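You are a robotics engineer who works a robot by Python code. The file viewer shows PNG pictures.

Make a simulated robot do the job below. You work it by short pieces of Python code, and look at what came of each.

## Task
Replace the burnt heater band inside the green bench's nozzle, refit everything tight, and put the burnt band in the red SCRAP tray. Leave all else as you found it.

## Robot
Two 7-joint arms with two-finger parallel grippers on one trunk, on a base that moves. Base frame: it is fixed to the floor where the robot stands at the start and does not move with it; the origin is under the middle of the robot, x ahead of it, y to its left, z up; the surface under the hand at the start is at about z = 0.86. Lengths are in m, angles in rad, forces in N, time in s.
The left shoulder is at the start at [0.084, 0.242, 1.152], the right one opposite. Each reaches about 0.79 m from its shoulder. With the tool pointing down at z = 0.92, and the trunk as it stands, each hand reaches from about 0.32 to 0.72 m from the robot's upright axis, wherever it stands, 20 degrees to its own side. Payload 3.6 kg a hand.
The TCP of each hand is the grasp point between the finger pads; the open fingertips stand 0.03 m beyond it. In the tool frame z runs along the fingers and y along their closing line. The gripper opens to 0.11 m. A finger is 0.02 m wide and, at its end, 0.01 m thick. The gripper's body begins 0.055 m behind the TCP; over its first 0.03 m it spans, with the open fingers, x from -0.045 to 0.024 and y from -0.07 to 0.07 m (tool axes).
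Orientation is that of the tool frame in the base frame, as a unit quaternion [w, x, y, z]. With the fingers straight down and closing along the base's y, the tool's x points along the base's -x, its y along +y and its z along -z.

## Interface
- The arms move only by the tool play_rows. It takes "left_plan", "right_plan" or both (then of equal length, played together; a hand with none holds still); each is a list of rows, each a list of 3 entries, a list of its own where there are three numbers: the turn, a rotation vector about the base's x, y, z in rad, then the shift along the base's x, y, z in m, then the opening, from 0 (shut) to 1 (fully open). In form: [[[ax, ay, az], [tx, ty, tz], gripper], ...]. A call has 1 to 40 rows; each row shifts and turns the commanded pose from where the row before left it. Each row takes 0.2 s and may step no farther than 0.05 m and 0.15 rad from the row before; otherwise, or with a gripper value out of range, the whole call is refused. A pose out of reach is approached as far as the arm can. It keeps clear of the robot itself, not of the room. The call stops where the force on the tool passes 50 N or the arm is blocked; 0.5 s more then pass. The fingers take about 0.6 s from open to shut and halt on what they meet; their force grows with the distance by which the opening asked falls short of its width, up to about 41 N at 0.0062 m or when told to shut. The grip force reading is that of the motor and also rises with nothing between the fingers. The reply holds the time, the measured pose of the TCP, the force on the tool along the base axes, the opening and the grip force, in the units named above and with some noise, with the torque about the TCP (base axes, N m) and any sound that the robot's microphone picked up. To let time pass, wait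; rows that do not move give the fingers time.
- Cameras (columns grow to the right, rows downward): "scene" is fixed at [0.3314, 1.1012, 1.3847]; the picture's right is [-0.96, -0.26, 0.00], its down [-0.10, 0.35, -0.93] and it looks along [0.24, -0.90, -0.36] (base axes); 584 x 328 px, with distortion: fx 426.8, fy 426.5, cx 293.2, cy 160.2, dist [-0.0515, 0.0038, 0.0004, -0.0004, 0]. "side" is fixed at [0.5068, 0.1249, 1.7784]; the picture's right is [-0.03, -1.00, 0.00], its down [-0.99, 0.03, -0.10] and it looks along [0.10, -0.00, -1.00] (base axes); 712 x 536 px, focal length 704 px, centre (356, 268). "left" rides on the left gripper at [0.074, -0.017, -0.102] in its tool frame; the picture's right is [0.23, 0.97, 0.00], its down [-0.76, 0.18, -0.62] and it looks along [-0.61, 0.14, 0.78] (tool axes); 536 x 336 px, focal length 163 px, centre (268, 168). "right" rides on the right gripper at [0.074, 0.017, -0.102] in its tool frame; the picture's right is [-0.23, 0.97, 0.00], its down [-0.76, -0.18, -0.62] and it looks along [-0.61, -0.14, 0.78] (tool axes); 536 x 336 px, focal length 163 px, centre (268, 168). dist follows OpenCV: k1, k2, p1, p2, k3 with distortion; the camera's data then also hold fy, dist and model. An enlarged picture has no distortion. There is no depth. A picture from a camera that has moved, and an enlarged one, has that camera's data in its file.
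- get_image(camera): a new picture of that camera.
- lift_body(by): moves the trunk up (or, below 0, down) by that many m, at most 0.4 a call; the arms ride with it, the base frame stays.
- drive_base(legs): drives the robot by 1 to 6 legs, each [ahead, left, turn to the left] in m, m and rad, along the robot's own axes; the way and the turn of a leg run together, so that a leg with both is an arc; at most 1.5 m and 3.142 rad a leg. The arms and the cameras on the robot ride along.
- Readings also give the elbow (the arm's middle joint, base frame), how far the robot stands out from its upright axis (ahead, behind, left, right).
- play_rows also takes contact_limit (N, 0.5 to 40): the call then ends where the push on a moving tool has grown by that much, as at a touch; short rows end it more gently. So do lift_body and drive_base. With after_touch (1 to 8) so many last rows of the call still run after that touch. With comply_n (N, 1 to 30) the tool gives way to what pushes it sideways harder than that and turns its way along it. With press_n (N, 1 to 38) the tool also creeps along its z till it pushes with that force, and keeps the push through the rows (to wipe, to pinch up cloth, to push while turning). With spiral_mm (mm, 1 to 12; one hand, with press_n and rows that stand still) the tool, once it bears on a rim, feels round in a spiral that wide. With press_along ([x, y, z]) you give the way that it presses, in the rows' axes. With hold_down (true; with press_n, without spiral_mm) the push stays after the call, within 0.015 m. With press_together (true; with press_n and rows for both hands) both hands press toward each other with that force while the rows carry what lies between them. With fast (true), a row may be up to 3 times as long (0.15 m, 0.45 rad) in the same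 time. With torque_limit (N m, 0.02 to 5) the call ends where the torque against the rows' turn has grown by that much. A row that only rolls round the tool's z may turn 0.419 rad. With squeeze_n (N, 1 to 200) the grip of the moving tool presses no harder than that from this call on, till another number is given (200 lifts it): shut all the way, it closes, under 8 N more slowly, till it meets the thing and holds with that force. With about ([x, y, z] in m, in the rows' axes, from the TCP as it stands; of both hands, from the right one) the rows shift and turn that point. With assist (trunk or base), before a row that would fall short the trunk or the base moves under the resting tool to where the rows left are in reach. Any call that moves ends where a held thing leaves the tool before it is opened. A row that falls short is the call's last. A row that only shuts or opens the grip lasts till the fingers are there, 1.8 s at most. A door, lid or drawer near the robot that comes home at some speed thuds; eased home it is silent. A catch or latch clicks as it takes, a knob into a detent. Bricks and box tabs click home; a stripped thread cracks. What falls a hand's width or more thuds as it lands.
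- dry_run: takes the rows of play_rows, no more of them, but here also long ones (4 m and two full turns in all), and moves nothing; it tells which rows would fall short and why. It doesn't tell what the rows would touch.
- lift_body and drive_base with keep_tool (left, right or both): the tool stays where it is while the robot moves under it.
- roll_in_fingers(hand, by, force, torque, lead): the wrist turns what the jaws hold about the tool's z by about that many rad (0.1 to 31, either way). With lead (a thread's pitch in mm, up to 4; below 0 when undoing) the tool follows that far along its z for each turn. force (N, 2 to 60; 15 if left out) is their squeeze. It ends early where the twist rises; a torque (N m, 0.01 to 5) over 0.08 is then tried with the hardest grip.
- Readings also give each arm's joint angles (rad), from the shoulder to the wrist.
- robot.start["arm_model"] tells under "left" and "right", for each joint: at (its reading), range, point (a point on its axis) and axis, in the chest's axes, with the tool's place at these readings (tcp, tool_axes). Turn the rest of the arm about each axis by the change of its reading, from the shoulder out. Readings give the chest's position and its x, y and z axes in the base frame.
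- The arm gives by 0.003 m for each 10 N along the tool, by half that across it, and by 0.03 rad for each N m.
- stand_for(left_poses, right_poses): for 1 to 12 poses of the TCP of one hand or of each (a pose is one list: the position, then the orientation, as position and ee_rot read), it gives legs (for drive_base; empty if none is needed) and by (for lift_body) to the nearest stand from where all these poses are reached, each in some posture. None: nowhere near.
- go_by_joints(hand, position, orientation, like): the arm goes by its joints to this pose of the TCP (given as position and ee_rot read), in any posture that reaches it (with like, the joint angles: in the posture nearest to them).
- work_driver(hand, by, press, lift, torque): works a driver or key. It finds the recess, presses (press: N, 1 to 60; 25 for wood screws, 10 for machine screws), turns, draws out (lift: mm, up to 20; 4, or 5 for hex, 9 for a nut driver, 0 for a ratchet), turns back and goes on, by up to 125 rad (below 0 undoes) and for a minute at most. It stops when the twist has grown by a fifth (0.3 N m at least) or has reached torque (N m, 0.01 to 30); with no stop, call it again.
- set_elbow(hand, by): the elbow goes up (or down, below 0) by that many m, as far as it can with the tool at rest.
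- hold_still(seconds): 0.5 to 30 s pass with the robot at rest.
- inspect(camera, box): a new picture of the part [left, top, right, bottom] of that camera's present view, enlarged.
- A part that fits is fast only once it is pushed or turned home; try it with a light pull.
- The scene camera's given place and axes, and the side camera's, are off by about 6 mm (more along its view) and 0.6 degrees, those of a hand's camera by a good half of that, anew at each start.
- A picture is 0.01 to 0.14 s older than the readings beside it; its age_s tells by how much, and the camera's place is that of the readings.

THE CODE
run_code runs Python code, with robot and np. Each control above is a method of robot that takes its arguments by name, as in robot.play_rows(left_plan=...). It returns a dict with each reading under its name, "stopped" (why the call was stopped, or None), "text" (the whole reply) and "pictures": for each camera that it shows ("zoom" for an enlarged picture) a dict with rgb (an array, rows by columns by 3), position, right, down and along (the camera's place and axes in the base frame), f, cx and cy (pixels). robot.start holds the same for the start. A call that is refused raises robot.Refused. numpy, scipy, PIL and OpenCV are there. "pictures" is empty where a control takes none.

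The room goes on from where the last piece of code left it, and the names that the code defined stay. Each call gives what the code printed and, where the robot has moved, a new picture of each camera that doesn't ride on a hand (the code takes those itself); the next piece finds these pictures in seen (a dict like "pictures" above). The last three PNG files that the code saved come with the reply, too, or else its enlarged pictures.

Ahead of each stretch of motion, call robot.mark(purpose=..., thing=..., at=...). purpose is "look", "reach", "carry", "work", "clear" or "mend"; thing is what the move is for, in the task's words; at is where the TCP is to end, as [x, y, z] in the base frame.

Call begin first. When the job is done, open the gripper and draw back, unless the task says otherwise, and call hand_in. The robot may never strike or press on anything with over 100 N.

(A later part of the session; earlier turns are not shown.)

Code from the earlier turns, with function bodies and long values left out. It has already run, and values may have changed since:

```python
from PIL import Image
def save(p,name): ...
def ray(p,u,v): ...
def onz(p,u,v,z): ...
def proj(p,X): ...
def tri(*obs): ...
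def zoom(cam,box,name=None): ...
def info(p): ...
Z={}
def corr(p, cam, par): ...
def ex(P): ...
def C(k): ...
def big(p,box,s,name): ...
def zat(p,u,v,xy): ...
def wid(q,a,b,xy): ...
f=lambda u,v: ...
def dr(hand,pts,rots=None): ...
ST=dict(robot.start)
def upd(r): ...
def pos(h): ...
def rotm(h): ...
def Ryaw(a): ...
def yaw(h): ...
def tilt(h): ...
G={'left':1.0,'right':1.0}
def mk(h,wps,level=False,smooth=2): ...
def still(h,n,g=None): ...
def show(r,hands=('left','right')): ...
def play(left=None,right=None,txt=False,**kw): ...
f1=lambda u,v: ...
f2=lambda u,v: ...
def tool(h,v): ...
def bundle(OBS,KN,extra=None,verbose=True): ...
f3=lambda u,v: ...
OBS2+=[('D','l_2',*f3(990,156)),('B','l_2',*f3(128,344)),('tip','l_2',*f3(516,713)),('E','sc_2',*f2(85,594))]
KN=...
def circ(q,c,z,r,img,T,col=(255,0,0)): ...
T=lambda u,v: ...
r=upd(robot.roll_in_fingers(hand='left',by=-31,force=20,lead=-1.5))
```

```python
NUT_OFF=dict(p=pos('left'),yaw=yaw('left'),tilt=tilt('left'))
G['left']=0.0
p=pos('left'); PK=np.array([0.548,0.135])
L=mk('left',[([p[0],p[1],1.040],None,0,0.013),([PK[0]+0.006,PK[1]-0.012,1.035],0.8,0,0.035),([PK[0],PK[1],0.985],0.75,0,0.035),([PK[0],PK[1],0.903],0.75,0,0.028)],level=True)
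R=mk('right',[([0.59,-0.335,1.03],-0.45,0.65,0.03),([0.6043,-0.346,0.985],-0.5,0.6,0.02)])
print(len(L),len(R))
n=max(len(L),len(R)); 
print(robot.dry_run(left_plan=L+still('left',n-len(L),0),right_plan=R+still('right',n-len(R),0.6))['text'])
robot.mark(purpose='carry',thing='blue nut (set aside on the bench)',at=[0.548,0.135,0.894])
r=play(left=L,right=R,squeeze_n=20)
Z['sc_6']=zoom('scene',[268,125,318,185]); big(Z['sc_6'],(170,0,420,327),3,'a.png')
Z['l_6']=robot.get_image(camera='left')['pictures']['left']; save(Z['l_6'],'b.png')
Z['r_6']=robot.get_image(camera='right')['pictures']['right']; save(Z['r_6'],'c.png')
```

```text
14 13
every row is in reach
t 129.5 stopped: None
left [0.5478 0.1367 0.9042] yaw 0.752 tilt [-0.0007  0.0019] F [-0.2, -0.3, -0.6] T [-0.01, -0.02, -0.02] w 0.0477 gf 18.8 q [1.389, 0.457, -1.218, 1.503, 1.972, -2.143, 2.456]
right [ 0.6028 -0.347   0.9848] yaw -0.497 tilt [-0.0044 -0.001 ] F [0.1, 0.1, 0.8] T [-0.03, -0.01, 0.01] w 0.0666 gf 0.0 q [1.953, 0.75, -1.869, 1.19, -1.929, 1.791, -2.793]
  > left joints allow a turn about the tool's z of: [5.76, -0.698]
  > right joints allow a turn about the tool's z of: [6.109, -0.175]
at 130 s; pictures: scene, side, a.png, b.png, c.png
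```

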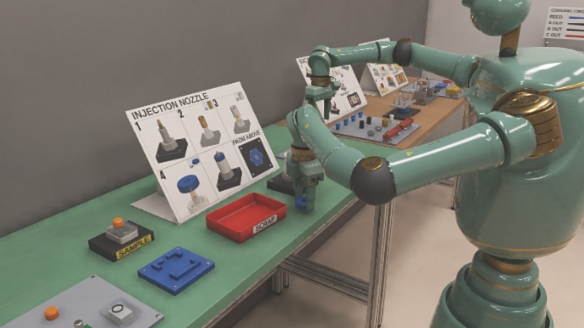

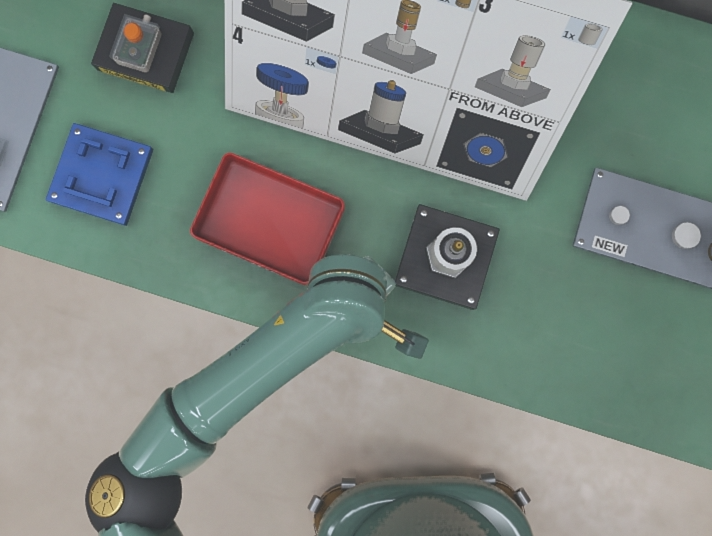

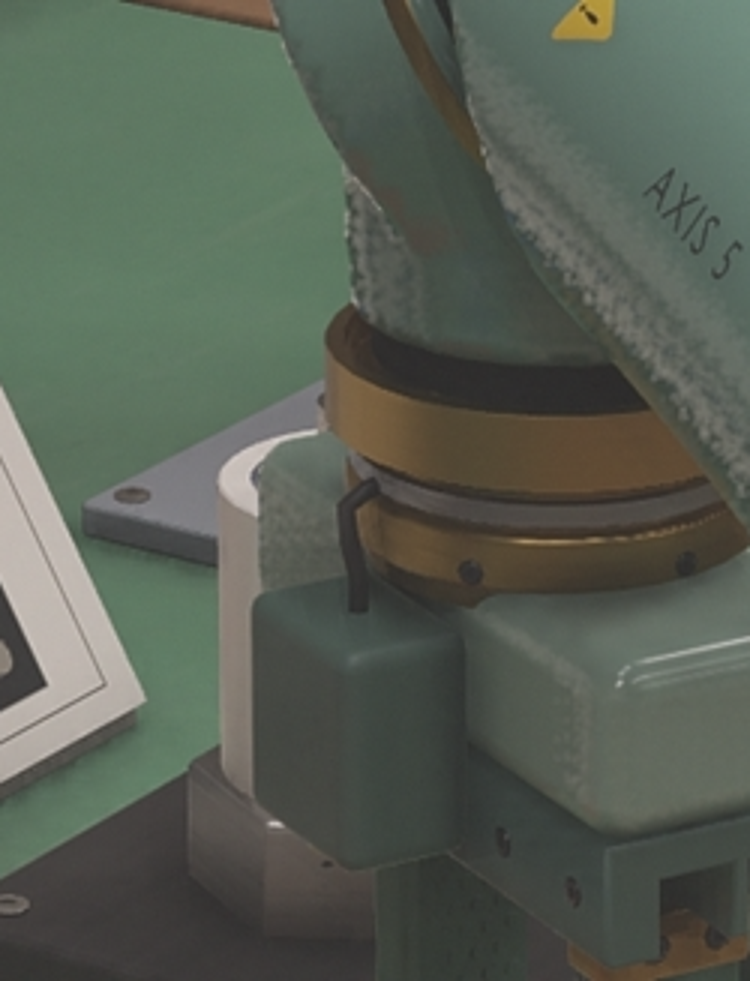

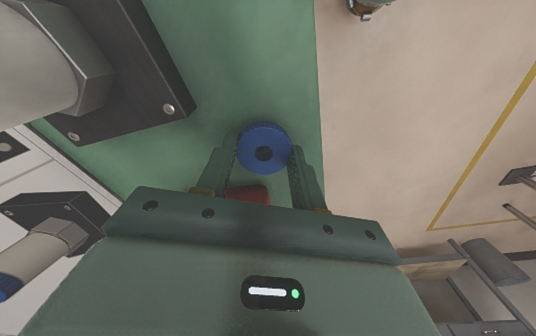

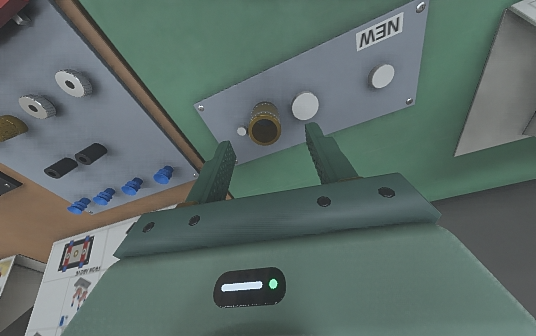

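```python
r=play(left=[[[0,0,0],[0,0,-0.003],0]]*2+[[[0,0,0],[0,0,-0.0015],0]]*7,contact_limit=3)
Z['sd_7']=zoom('side',[415,215,490,290],'a.png')
Z['sc_7']=zoom('scene',[280,180,330,222],'b.png')
Z['r_7']=zoom('right',[190,60,340,180]); big(Z['r_7'],(60,0,480,336),3,'c.png')
print(robot.dry_run(left_plan=[[[0,0,0],[0,0,0.15],0.6],[[0,0,-0.5],[0.063,-0.128,0],0.6],[[0,0,0],[0,0,-0.085],0.6],[[0,0,0],[0,0,0.1],0.6],[[0,0,0],[-0.085,-0.09,0],0.6],[[0,0,0],[0,0,-0.145],0.6]])['text'])
```

```text
t 131.8 stopped: stopped in row 9 (left hand): the force on the tool changed by as much as was asked; the commanded pose now lies on the row's line, as far along as the tool got
left [0.5476 0.134  0.8931] yaw 0.752 tilt [-0.0007  0.0019] F [-0.2, 0.0, -1.2] T [-0.02, -0.01, -0.01] w 0.0477 gf 18.6 q [1.367, 0.45, -1.22, 1.494, 1.937, -2.119, 2.436]
  > left joints allow a turn about the tool's z of: [5.76, -0.698]
  > stopped in row 9 (left hand): the force on the tool changed by as much as was asked; the commanded pose now lies on the row's line, as far along as the tool got
every row is in reach
at 132 s; pictures: scene, side, a.png, b.png, c.png
```

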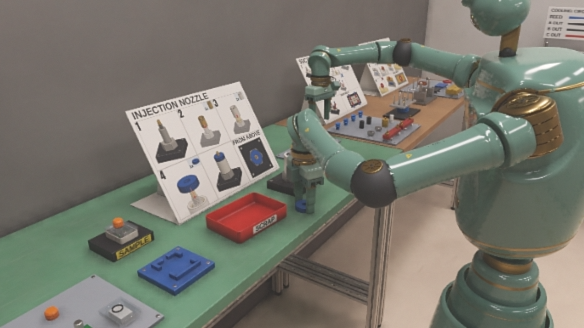

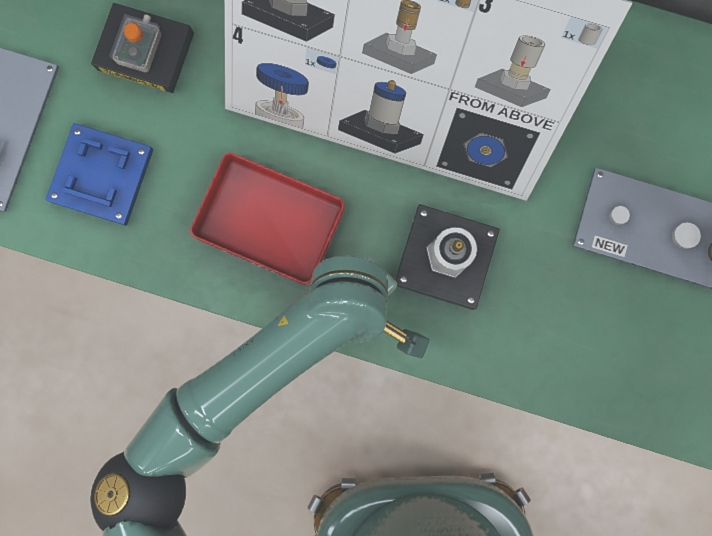

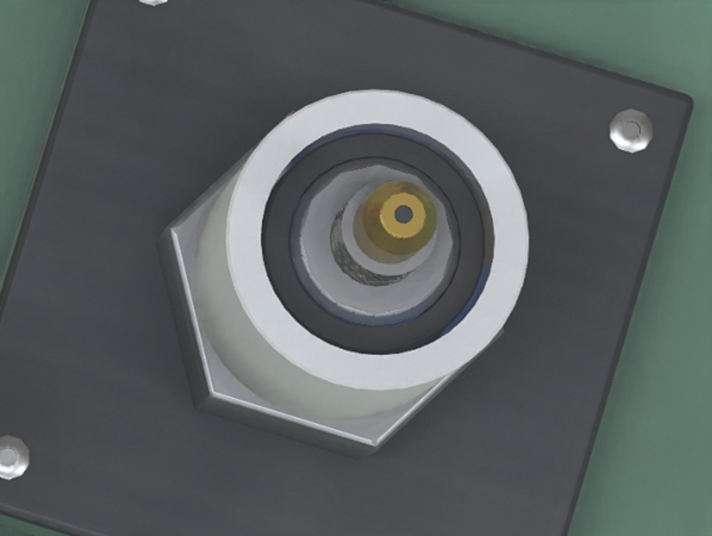

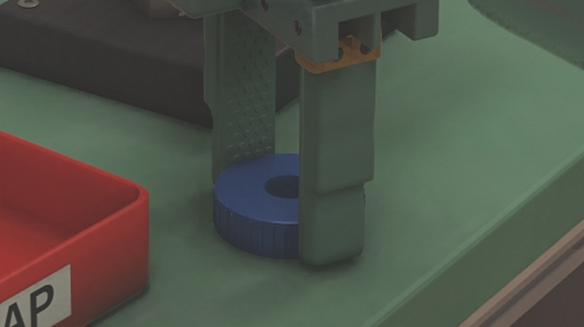

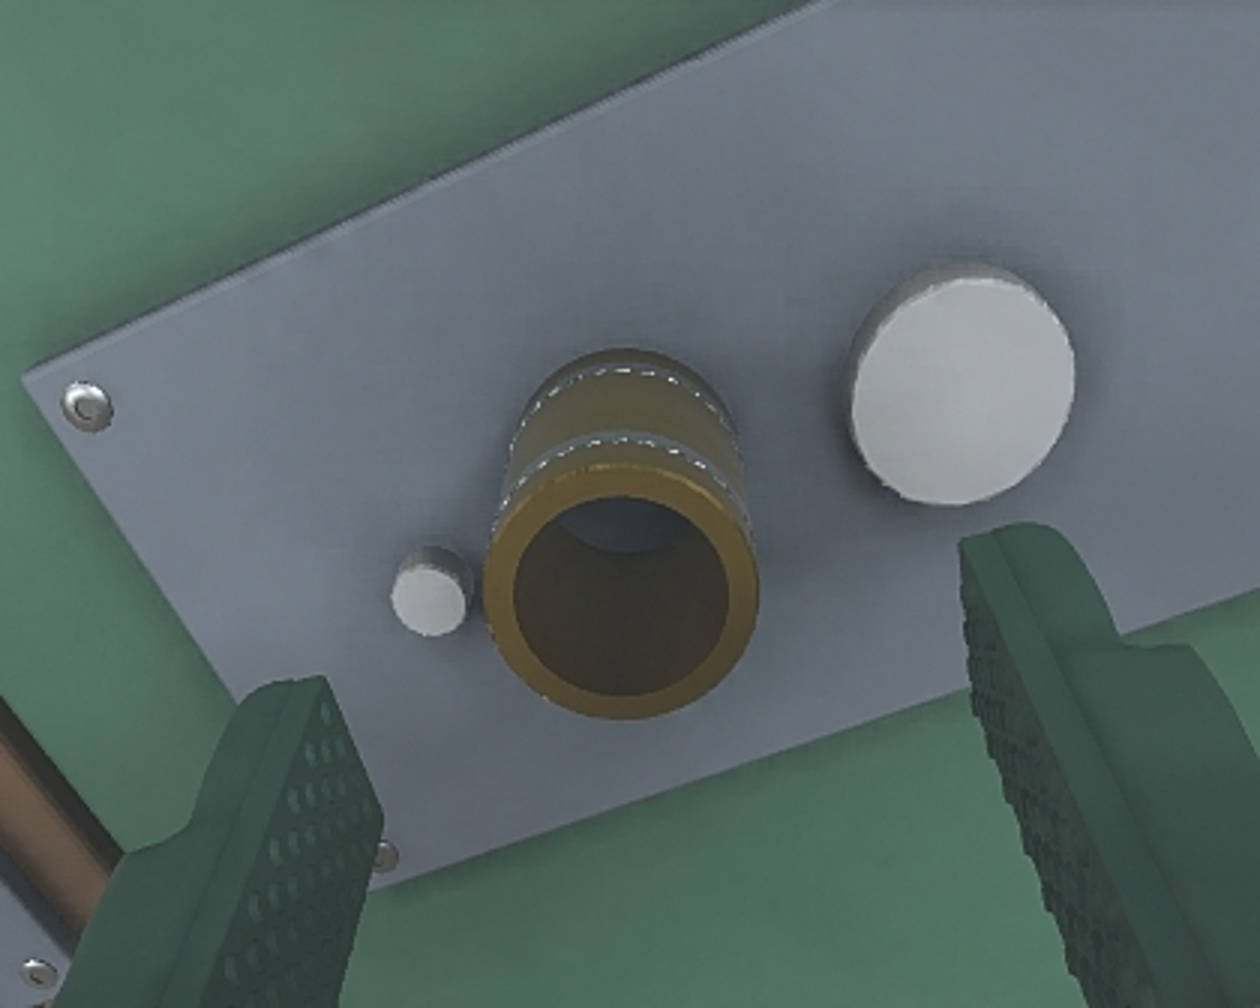

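```python
NUT_PK=dict(p=pos('left'),yaw=yaw('left'))
NZ=np.array([0.6107,0.0068])
robot.mark(purpose='clear',thing='blue nut',at=[0.548,0.135,0.95])
r=play(left=still('left',1,0.6))
robot.mark(purpose='reach',thing='white cover of the nozzle',at=[0.6107,0.0068,0.958])
p=pos('left')
r=play(left=mk('left',[([p[0],p[1],0.97],None,0.62,0.035),([0.558,0.11,1.04],0.6,0.66,0.04),([NZ[0],NZ[1],1.04],0.25,0.66,0.035),([NZ[0],NZ[1],0.958],0.25,0.62,0.022)]))
Z['sc_8']=zoom('scene',[268,128,318,182]); big(Z['sc_8'],(170,0,420,327),3,'a.png')
Z['l_8']=zoom('left',[205,100,335,210]); big(Z['l_8'],(70,0,470,336),3,'b.png')
Z['sc_nut']=zoom('scene',[280,180,330,222],'c.png')
```

```text
t 132.4 stopped: None
left [0.5479 0.1352 0.8911] yaw 0.752 tilt [-0.0007  0.0019] F [-0.2, -0.6, 0.5] T [0.02, -0.03, -0.03] w 0.0656 gf 0.1 q [1.365, 0.449, -1.22, 1.491, 1.936, -2.119, 2.435]
  > left joints allow a turn about the tool's z of: [5.76, -0.698]
t 135.9 stopped: None
left [0.6106 0.0067 0.9591] yaw 0.253 tilt [0. 0.] F [0.2, -0.6, 0.8] T [-0.01, -0.04, -0.03] w 0.0688 gf 0.1 q [1.569, -0.082, -1.126, 0.785, 1.881, -2.185, 1.803]
  > left joints allow a turn about the tool's z of: [4.712, -1.222]
at 136 s; pictures: scene, side, a.png, b.png, c.png
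```

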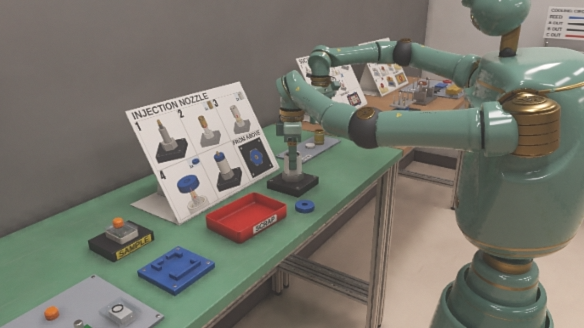

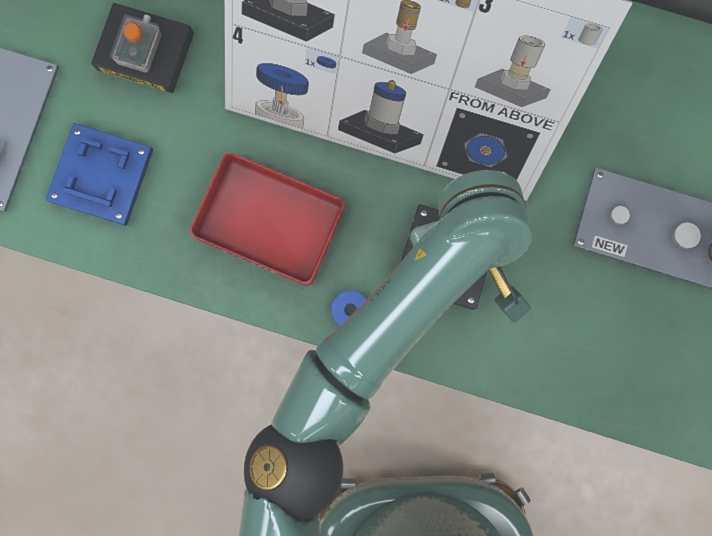

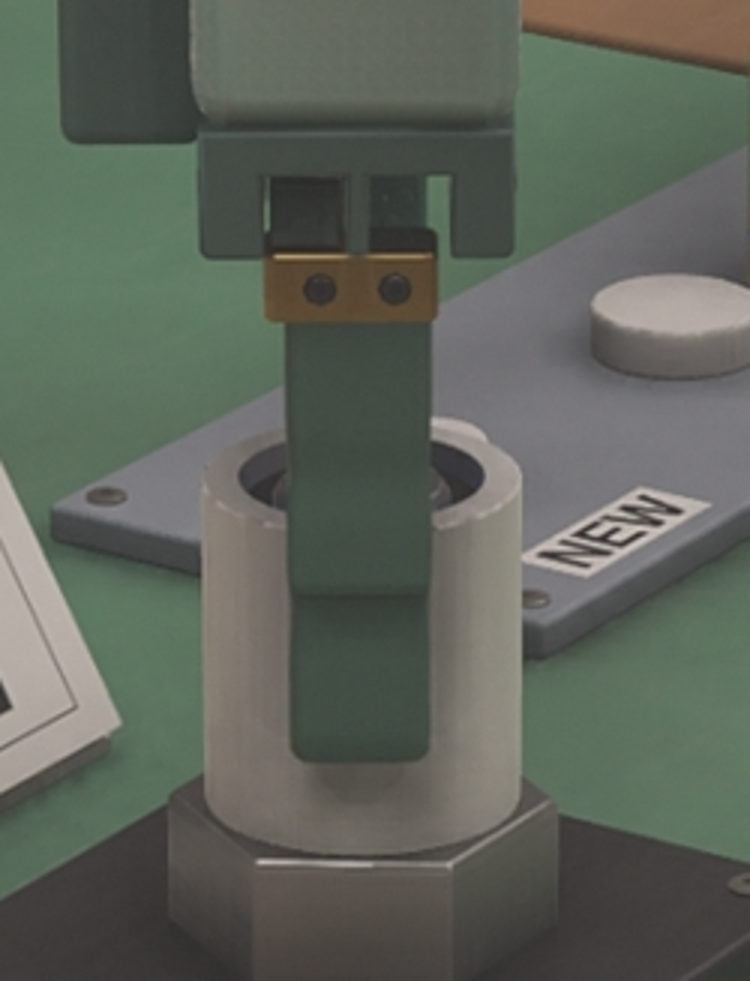

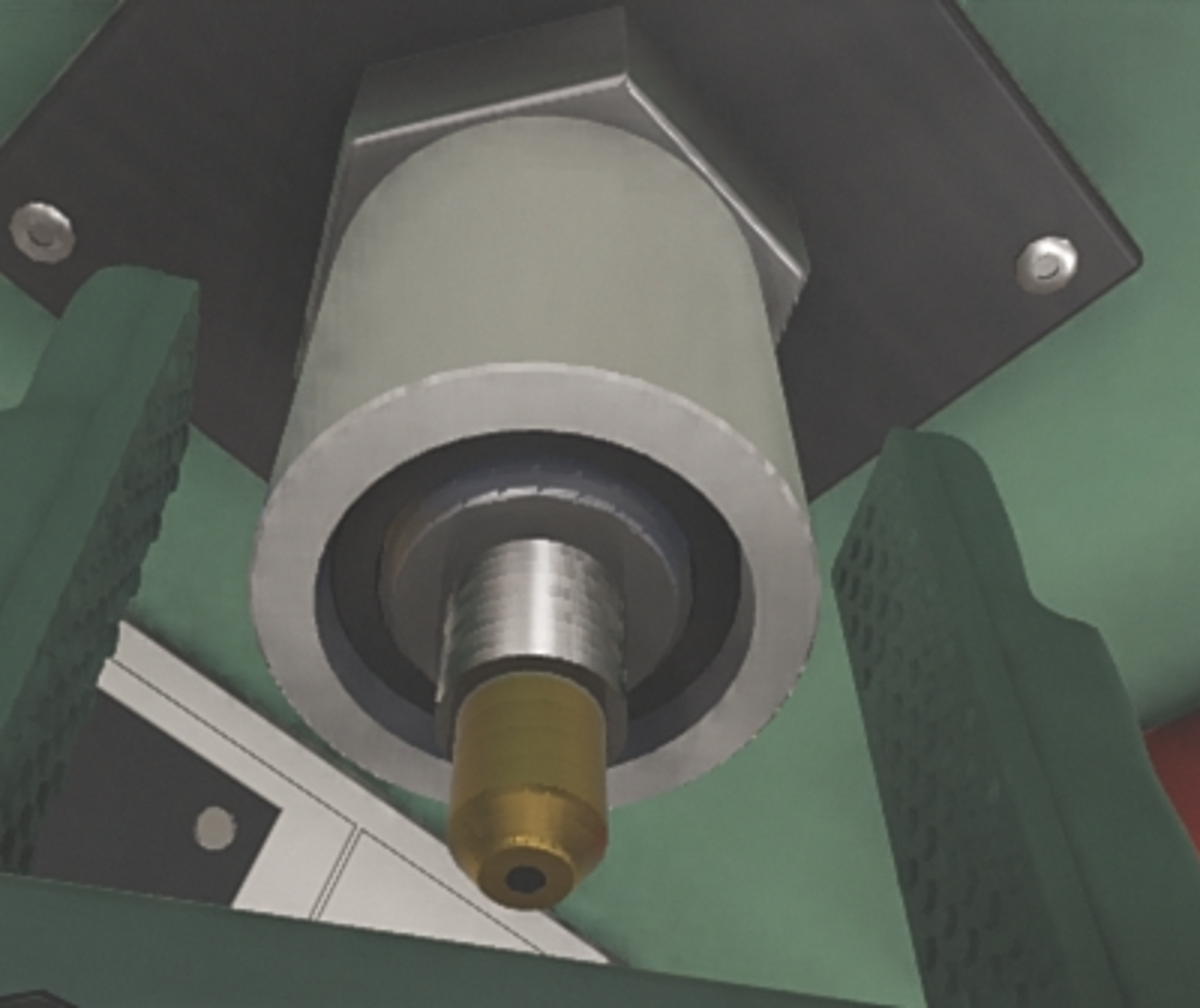

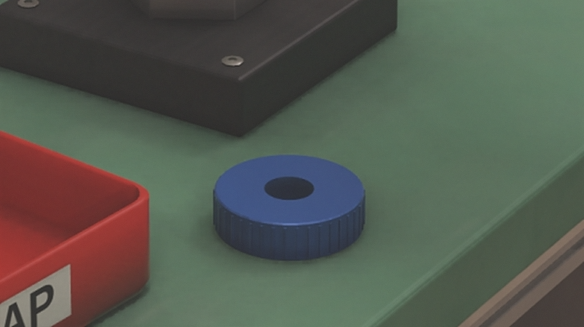

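```python
robot.mark(purpose='work',thing='white cover (lift off the nozzle)',at=[0.6107,0.0068,1.055])
r=play(left=still('left',1,0.0),squeeze_n=15)
COV=dict(p=pos('left'),yaw=yaw('left'))
if np.linalg.norm(ST['left_force'][:2])<5:
    r=play(left=[[[0,0,0],[0,0,d],0] for d in [0.002,0.004]+[0.005]*18],contact_limit=12)
Z['sc_9']=zoom('scene',[263,110,323,182]); big(Z['sc_9'],(170,0,420,327),3,'a.png')
Z['l_9']=zoom('left',[205,70,335,210]); big(Z['l_9'],(70,0,470,336),3,'b.png')
```

```text
t 137.6 stopped: None
left [0.6108 0.0074 0.9592] yaw 0.253 tilt [0. 0.] F [1.2, 0.5, 0.6] T [0.01, -0.01, -0.03] w 0.0496 gf 12.6 q [1.571, -0.082, -1.127, 0.785, 1.883, -2.187, 1.806]
  > left joints allow a turn about the tool's z of: [4.712, -1.222]
t 142.0 stopped: None
left [0.6119 0.0051 1.0544] yaw 0.253 tilt [0.0017 0.0022] F [0.9, 1.1, -0.1] T [0.0, 0.01, 0.01] w 0.0496 gf 12.4 q [1.763, -0.126, -1.094, 0.682, 2.101, -2.391, 1.909]
  > left joints allow a turn about the tool's z of: [5.061, -1.222]
at 142 s; pictures: scene, side, a.png, b.png
```

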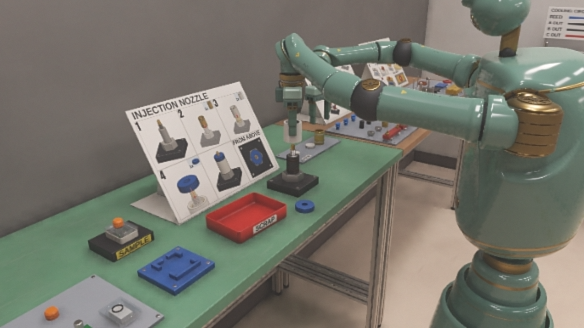

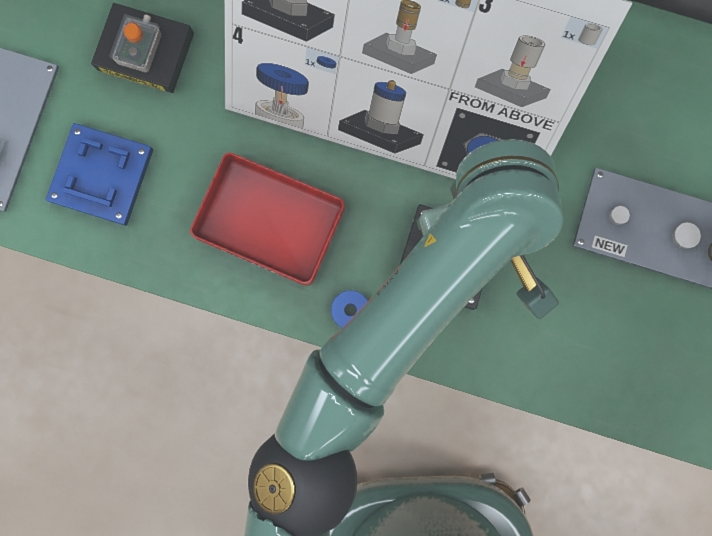

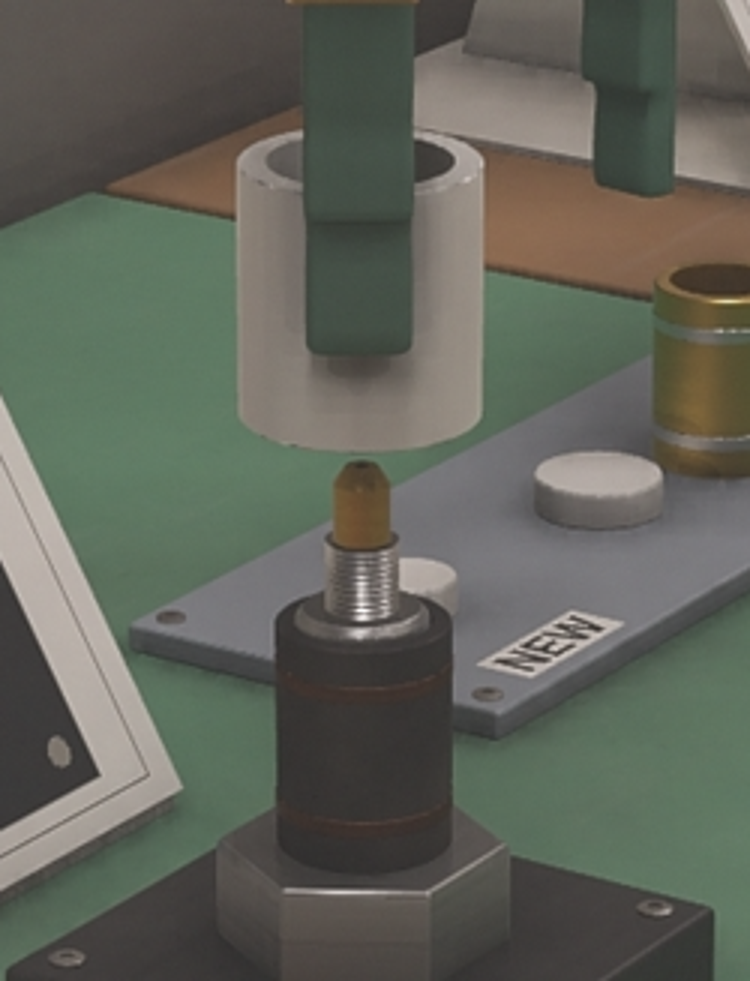

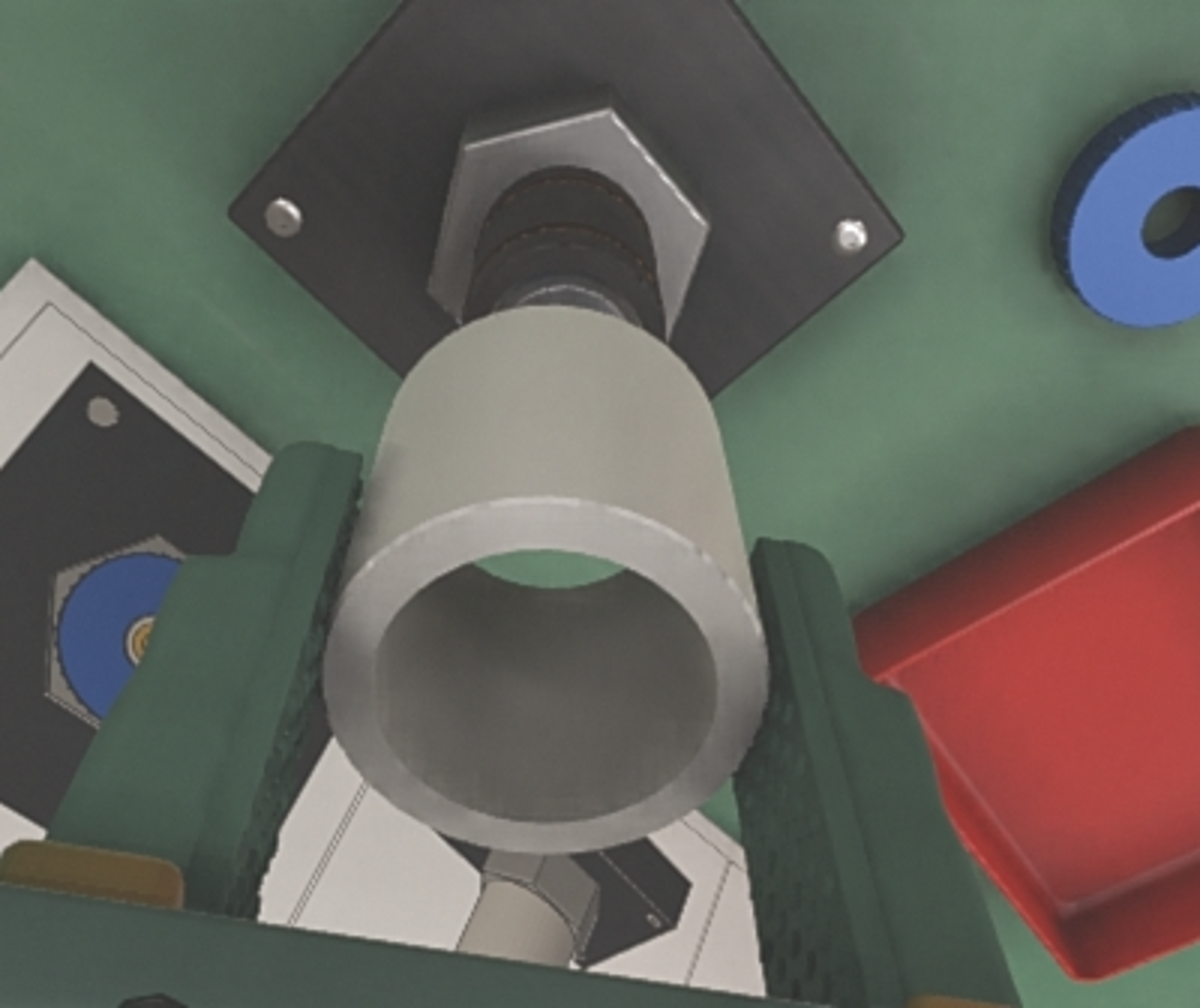

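```python
CK=np.array([0.52,-0.085])
L=mk('left',[([CK[0]+0.005,CK[1]+0.005,1.05],0.25,0,0.035),([CK[0],CK[1],1.0],0.25,0,0.03),([CK[0],CK[1],0.925],0.25,0,0.026)])
t=robot.dry_run(left_plan=L)['text']; print(t)
if 'every row' in t:
    robot.mark(purpose='carry',thing='white cover (set aside on the bench)',at=[0.52,-0.085,0.917])
    r=play(left=L)
    r=play(left=[[[0,0,0],[0,0,-0.003],0]]*1+[[[0,0,0],[0,0,-0.0015],0]]*8,contact_limit=3)
    Z['sc_10']=zoom('scene',[300,145,360,200],'a.png')
    Z['l_10']=zoom('left',[205,70,335,210],'b.png')
```

```text
every row is in reach
t 144.7 stopped: None
left [ 0.5201 -0.0838  0.9278] yaw 0.244 tilt [0.0017 0.0022] F [-0.5, -1.0, -1.5] T [0.01, -0.06, 0.01] w 0.0496 gf 12.2 q [1.471, -0.159, -1.246, 1.075, 1.911, -2.18, 2.159]
  > left joints allow a turn about the tool's z of: [5.236, -0.873]
t 147.1 stopped: stopped in row 9 (left hand): the force on the tool changed by as much as was asked; the commanded pose now lies on the row's line, as far along as the tool got
left [ 0.5191 -0.0839  0.9146] yaw 0.244 tilt [0.0017 0.0022] F [-0.3, 0.8, -0.9] T [-0.02, -0.01, -0.02] w 0.0496 gf 12.5 q [1.445, -0.159, -1.251, 1.068, 1.873, -2.152, 2.135]
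  > left joints allow a turn about the tool's z of: [5.236, -0.873]
  > stopped in row 9 (left hand): the force on the tool changed by as much as was asked; the commanded pose now lies on the row's line, as far along as the tool got
at 147 s; pictures: scene, side, a.png, b.png
```

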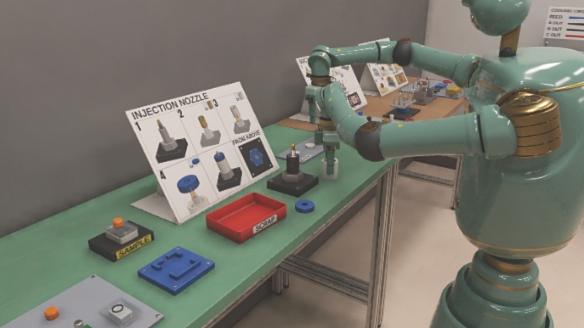

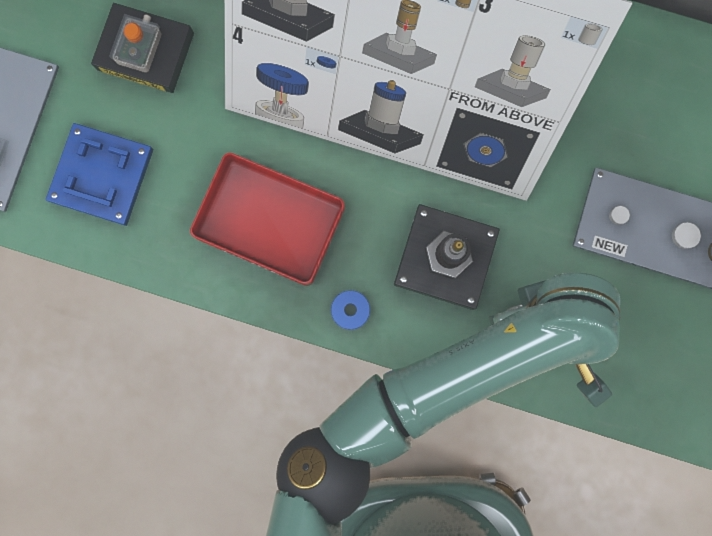

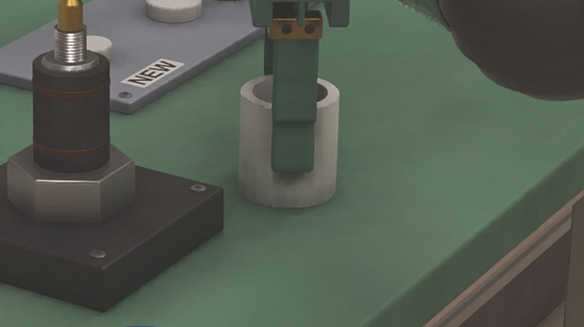

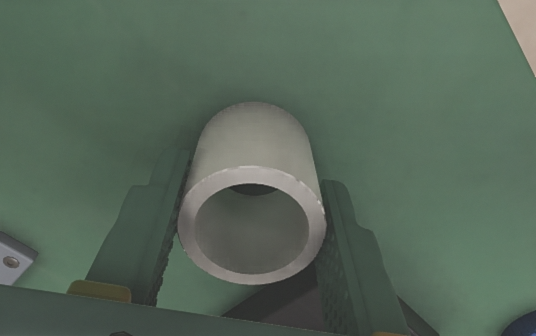

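```python
COV_PK=dict(p=pos('left'),yaw=yaw('left'))
Z['r_10']=zoom('right',[340,0,440,120]); big(Z['r_10'],(100,0,440,336),2,'a.png')
Z['sc_11']=zoom('scene',[298,103,340,150]); big(Z['sc_11'],(170,0,420,327),3,'b.png')
big(Z['sc_9'],(330,0,500,200),5,'c.png')
show(r,['right'])
```

```text
t 147.1 stopped: stopped in row 9 (left hand): the force on the tool changed by as much as was asked; the commanded pose now lies on the row's line, as far along as the tool got
right [ 0.6027 -0.3471  0.9848] yaw -0.497 tilt [-0.0044 -0.001 ] F [-0.4, 0.3, 0.3] T [0.03, 0.01, -0.03] w 0.0666 gf 0.0 q [1.953, 0.749, -1.869, 1.19, -1.929, 1.791, -2.794]
at 147 s; pictures: a.png, b.png, c.png
```

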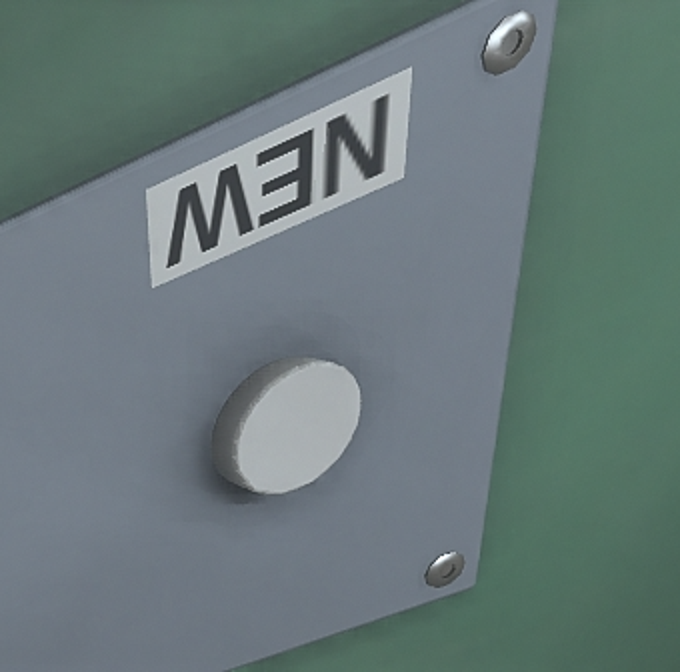

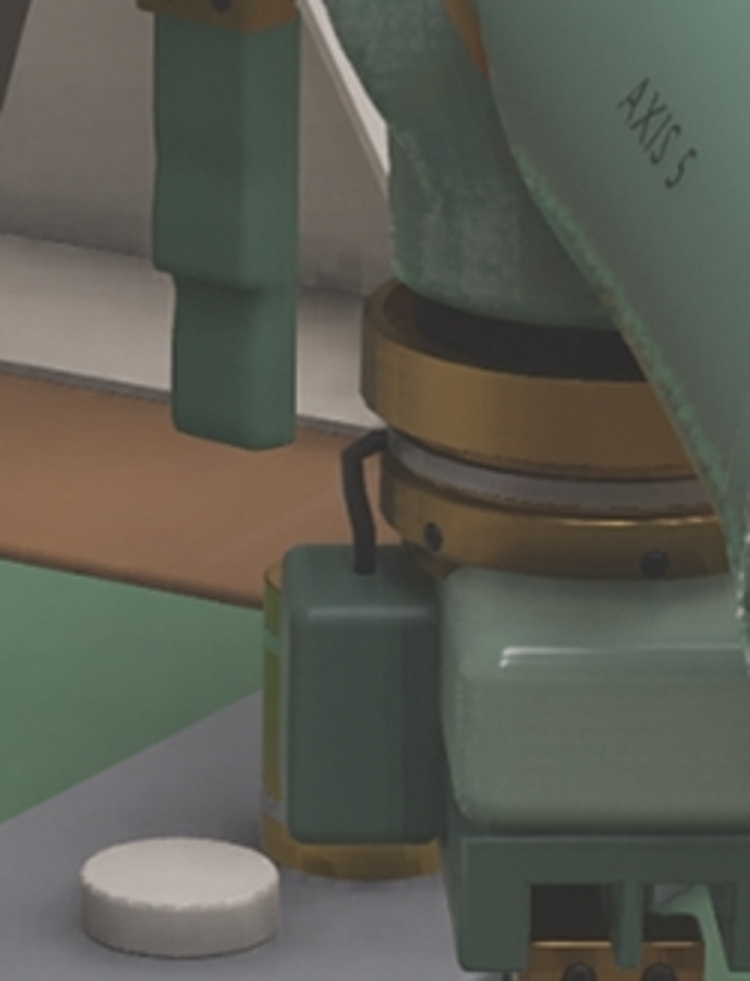

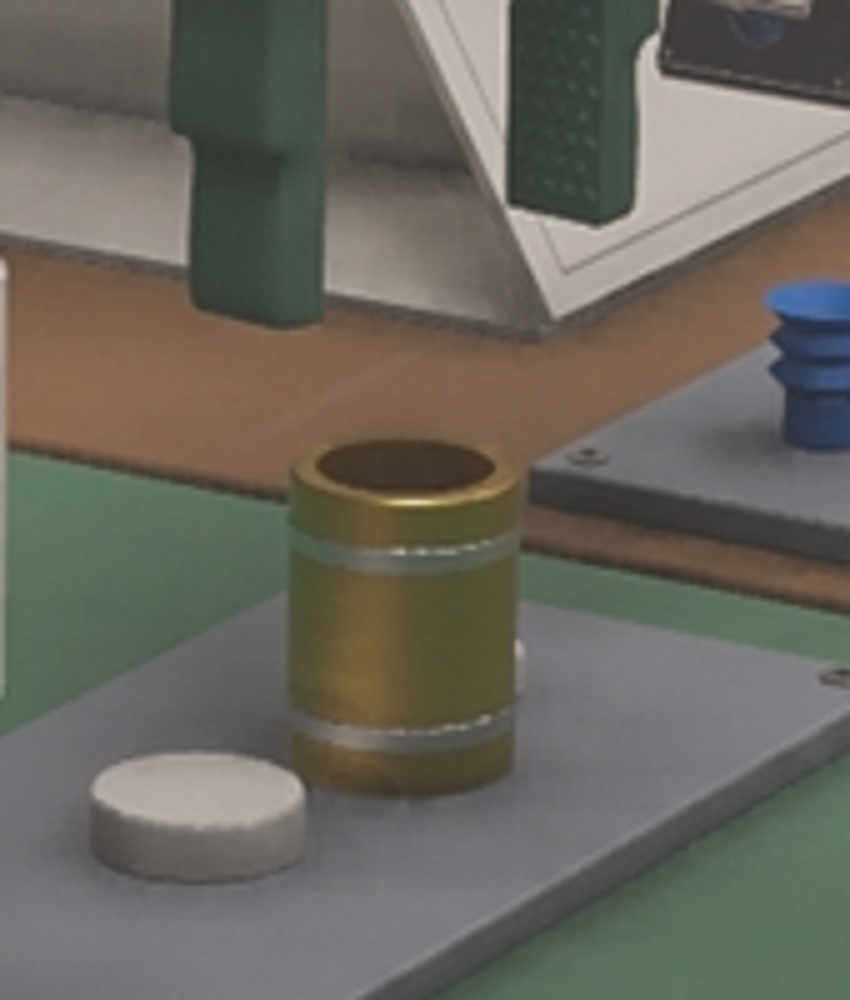

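```python
f4=lambda u,v:(60+u/3-.33,v/3-.33); f5=lambda u,v:(100+u/2-.25,v/2-.25); f6=lambda u,v:(330+u/5-.4,v/5-.4)
OBS2+=[('G','r_7',*f4(87,406)),('s2','r_7',*f4(963,391)),('band','r_7',*f4(621,594)),('F','r_10',*f5(510,42)),('E','r_10',*f5(446,570)),('s1','r_10',*f5(298,426)),
 ('band','sc_9',*f6(405,466)),('G','sc_9',*f6(839,676)),('s2','sc_9',*f6(198,788)),
 ('B','l_8',*f3(42,233)),('D','l_8',*f3(1046,265)),('tip','l_8',*f3(526,879)),('tip','l_4',*f3(530,659)),('tip','sd_7',403,214),('B','sd_7',631,131)]
w=ST['right_grip_width']
KN+=[('r_7',tool('right',[.01,-w/2,.03]),f4(325,677),(2,3)),('r_7',tool('right',[-.01,-w/2,.03]),f4(384,822),(2,3)),('r_7',tool('right',[.01,w/2,.03]),f4(960,540),(2,3)),
 ('sc_9',tool('right',[0,w/2+.005,.03]),f6(256,311),(.7,1.5)),('sc_9',tool('right',[0,-w/2-.005,.03]),f6(571,208),(.7,1.5))]
P,CP=bundle(OBS2,KN,ex)
im=np.array(big(Z['r_7'],(60,0,480,336),3,'a.png')); T=lambda u,v:((u+.33-60)*3,(v+.33)*3)
for z,rr in((P['band'][2],.018),(P['band'][2],.014),(P['band'][2]-.05,.018)): circ(C('r_7'),P['band'],z,rr,im,T)
Image.fromarray(im).save('a.png')
```

```text
A [0.6681 0.0339 0.884 ] [0.0003 0.0004 0.0006]
B [ 0.6383 -0.0512  0.884 ] [0.0003 0.0003 0.0006]
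C [ 0.5532 -0.0211  0.8839] [0.0003 0.0003 0.0006]
D [0.583  0.0636 0.8838] [0.0003 0.0003 0.0006]
E [ 0.7146 -0.203   0.8679] [0.0004 0.0004 0.0006]
F [ 0.6257 -0.172   0.8678] [0.0003 0.0004 0.0006]
G [ 0.5421 -0.4115  0.8678] [0.0004 0.0007 0.0006]
band [ 0.6047 -0.3524  0.9178] [0.0004 0.0007 0.0007]
s1 [ 0.6577 -0.222   0.8766] [0.0004 0.0004 0.0007]
s2 [ 0.6282 -0.3062  0.8771] [0.0004 0.0005 0.0006]
tip [0.6106 0.0064 0.9896] [0.0002 0.0002 0.0004]
sc [ 0.0063 -0.0069  0.0018 -0.0072  0.0113  0.0109]
sd [ 0.0003  0.0001 -0.0034  0.0038 -0.003  -0.0003]
l [ 0.0039 -0.0037 -0.0045 -0.     -0.0015 -0.0055]
r [-0.0008  0.0014  0.001   0.005   0.0011 -0.002 ]
worst [(('band', 'r_new'), array([-3.1, -1.6])), (('tip', 'l_1'), array([-2.6,  0.6])), (('F', 'sc_new'), array([-2.3, -0. ])), (('B', 'l_8'), array([ 1.4, -1.8])), (('F', 'l_1p'), array([-2. , -1.1]))] cost 76.68428334510418
known [ 1.1 -0.5  0.8 -0.4 -0.3  0.  -2.1  0.4 -0.7  0.1  4.   0.3 -0.4  0.1
 -1.   0.6 -0.2  0.3  0.5  0.7 -2.6  0.9  0.6 -0.5 -0.5 -0.8]
at 147 s; pictures: a.png
```

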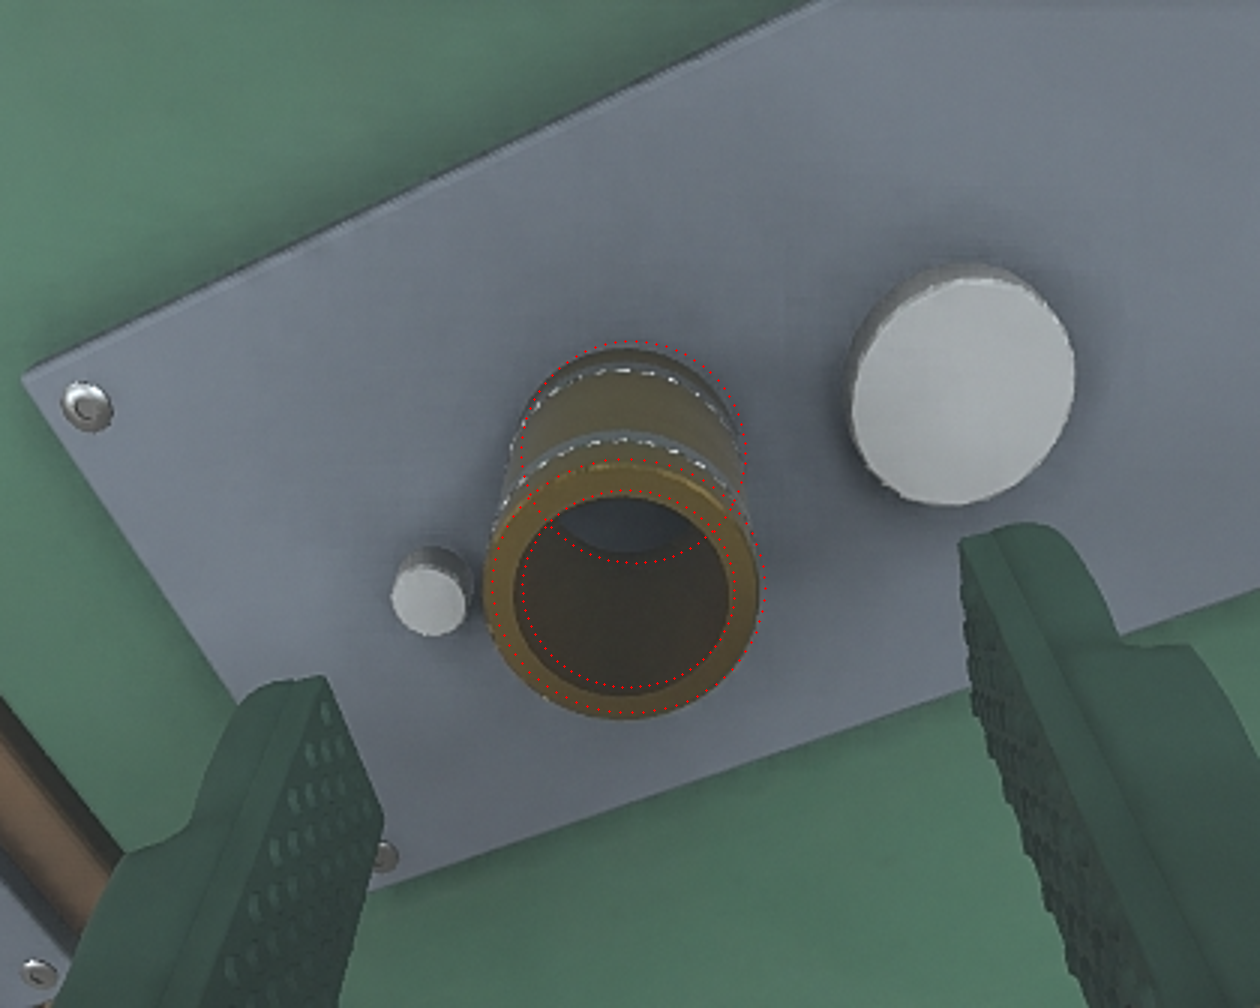

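```python
OBS2=[o for o in OBS2 if o[:2]!=('band','r_new')]
P,CP=bundle(OBS2,KN,ex,verbose=False); print(P['band'],P['tip'])
def shift(wps,off): return [(np.array(t)+off,a,g,v) for t,a,g,v in wps]
robot.mark(purpose='clear',thing='white cover',at=[0.519,-0.084,0.98])
r=play(left=still('left',1,0.6))
p=pos('left'); B=P['band']
L=mk('left',[([p[0],p[1],0.985],None,0.6,0.035),([0.535,-0.068,1.04],0.25,0.6,0.04),([NZ[0],NZ[1],1.04],0.25,0.56,0.035),([NZ[0],NZ[1],0.955],0.25,0.5,0.022)])
R=mk('right',[([B[0]-0.0008,B[1]-0.0006,0.965],None,0.55,0.01),([B[0]-0.0008,B[1]-0.0006,0.918],None,0.5,0.012)],level=True)
robot.mark(purpose='reach',thing='burnt heater band (left hand), new heater band (right hand)',at=[0.6107,0.0068,0.955])
r=play(left=L,right=R)
Z['sc_12']=zoom('scene',[268,118,338,182]); save(Z['sc_12'],'a.png')
Z['l_12']=zoom('left',[205,100,335,210]); save(Z['l_12'],'b.png')
Z['r_12']=zoom('right',[205,100,335,210]); big(Z['r_12'],(70,0,470,336),3,'c.png')
```

```text
[ 0.6048602  -0.35378633  0.91710629] [0.61063476 0.00645717 0.98953833]
t 147.9 stopped: None
left [ 0.519  -0.0834  0.9143] yaw 0.247 tilt [0.0017 0.0022] F [0.1, 0.2, -0.1] T [0.02, 0.02, 0.01] w 0.0657 gf 0.1 q [1.445, -0.157, -1.253, 1.07, 1.874, -2.152, 2.135]
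  > left joints allow a turn about the tool's z of: [5.236, -0.873]
t 151.3 stopped: None
left [0.6127 0.0057 0.9561] yaw 0.251 tilt [0.0015 0.0042] F [-0.5, 0.6, 0.3] T [0.01, 0.05, -0.03] w 0.0553 gf 0.1 q [1.581, -0.086, -1.168, 0.764, 1.888, -2.147, 1.777]
right [ 0.6029 -0.3519  0.9174] yaw -0.499 tilt [-0.0024  0.0068] F [0.0, 0.0, 0.3] T [-0.01, 0.01, -0.01] w 0.0547 gf 0.0 q [1.81, 0.747, -1.85, 1.154, -1.92, 1.644, -2.752]
  > left joints allow a turn about the tool's z of: [4.712, -1.222]
  > right joints allow a turn about the tool's z of: [6.109, -0.175]
at 151 s; pictures: scene, side, a.png, b.png, c.png
```

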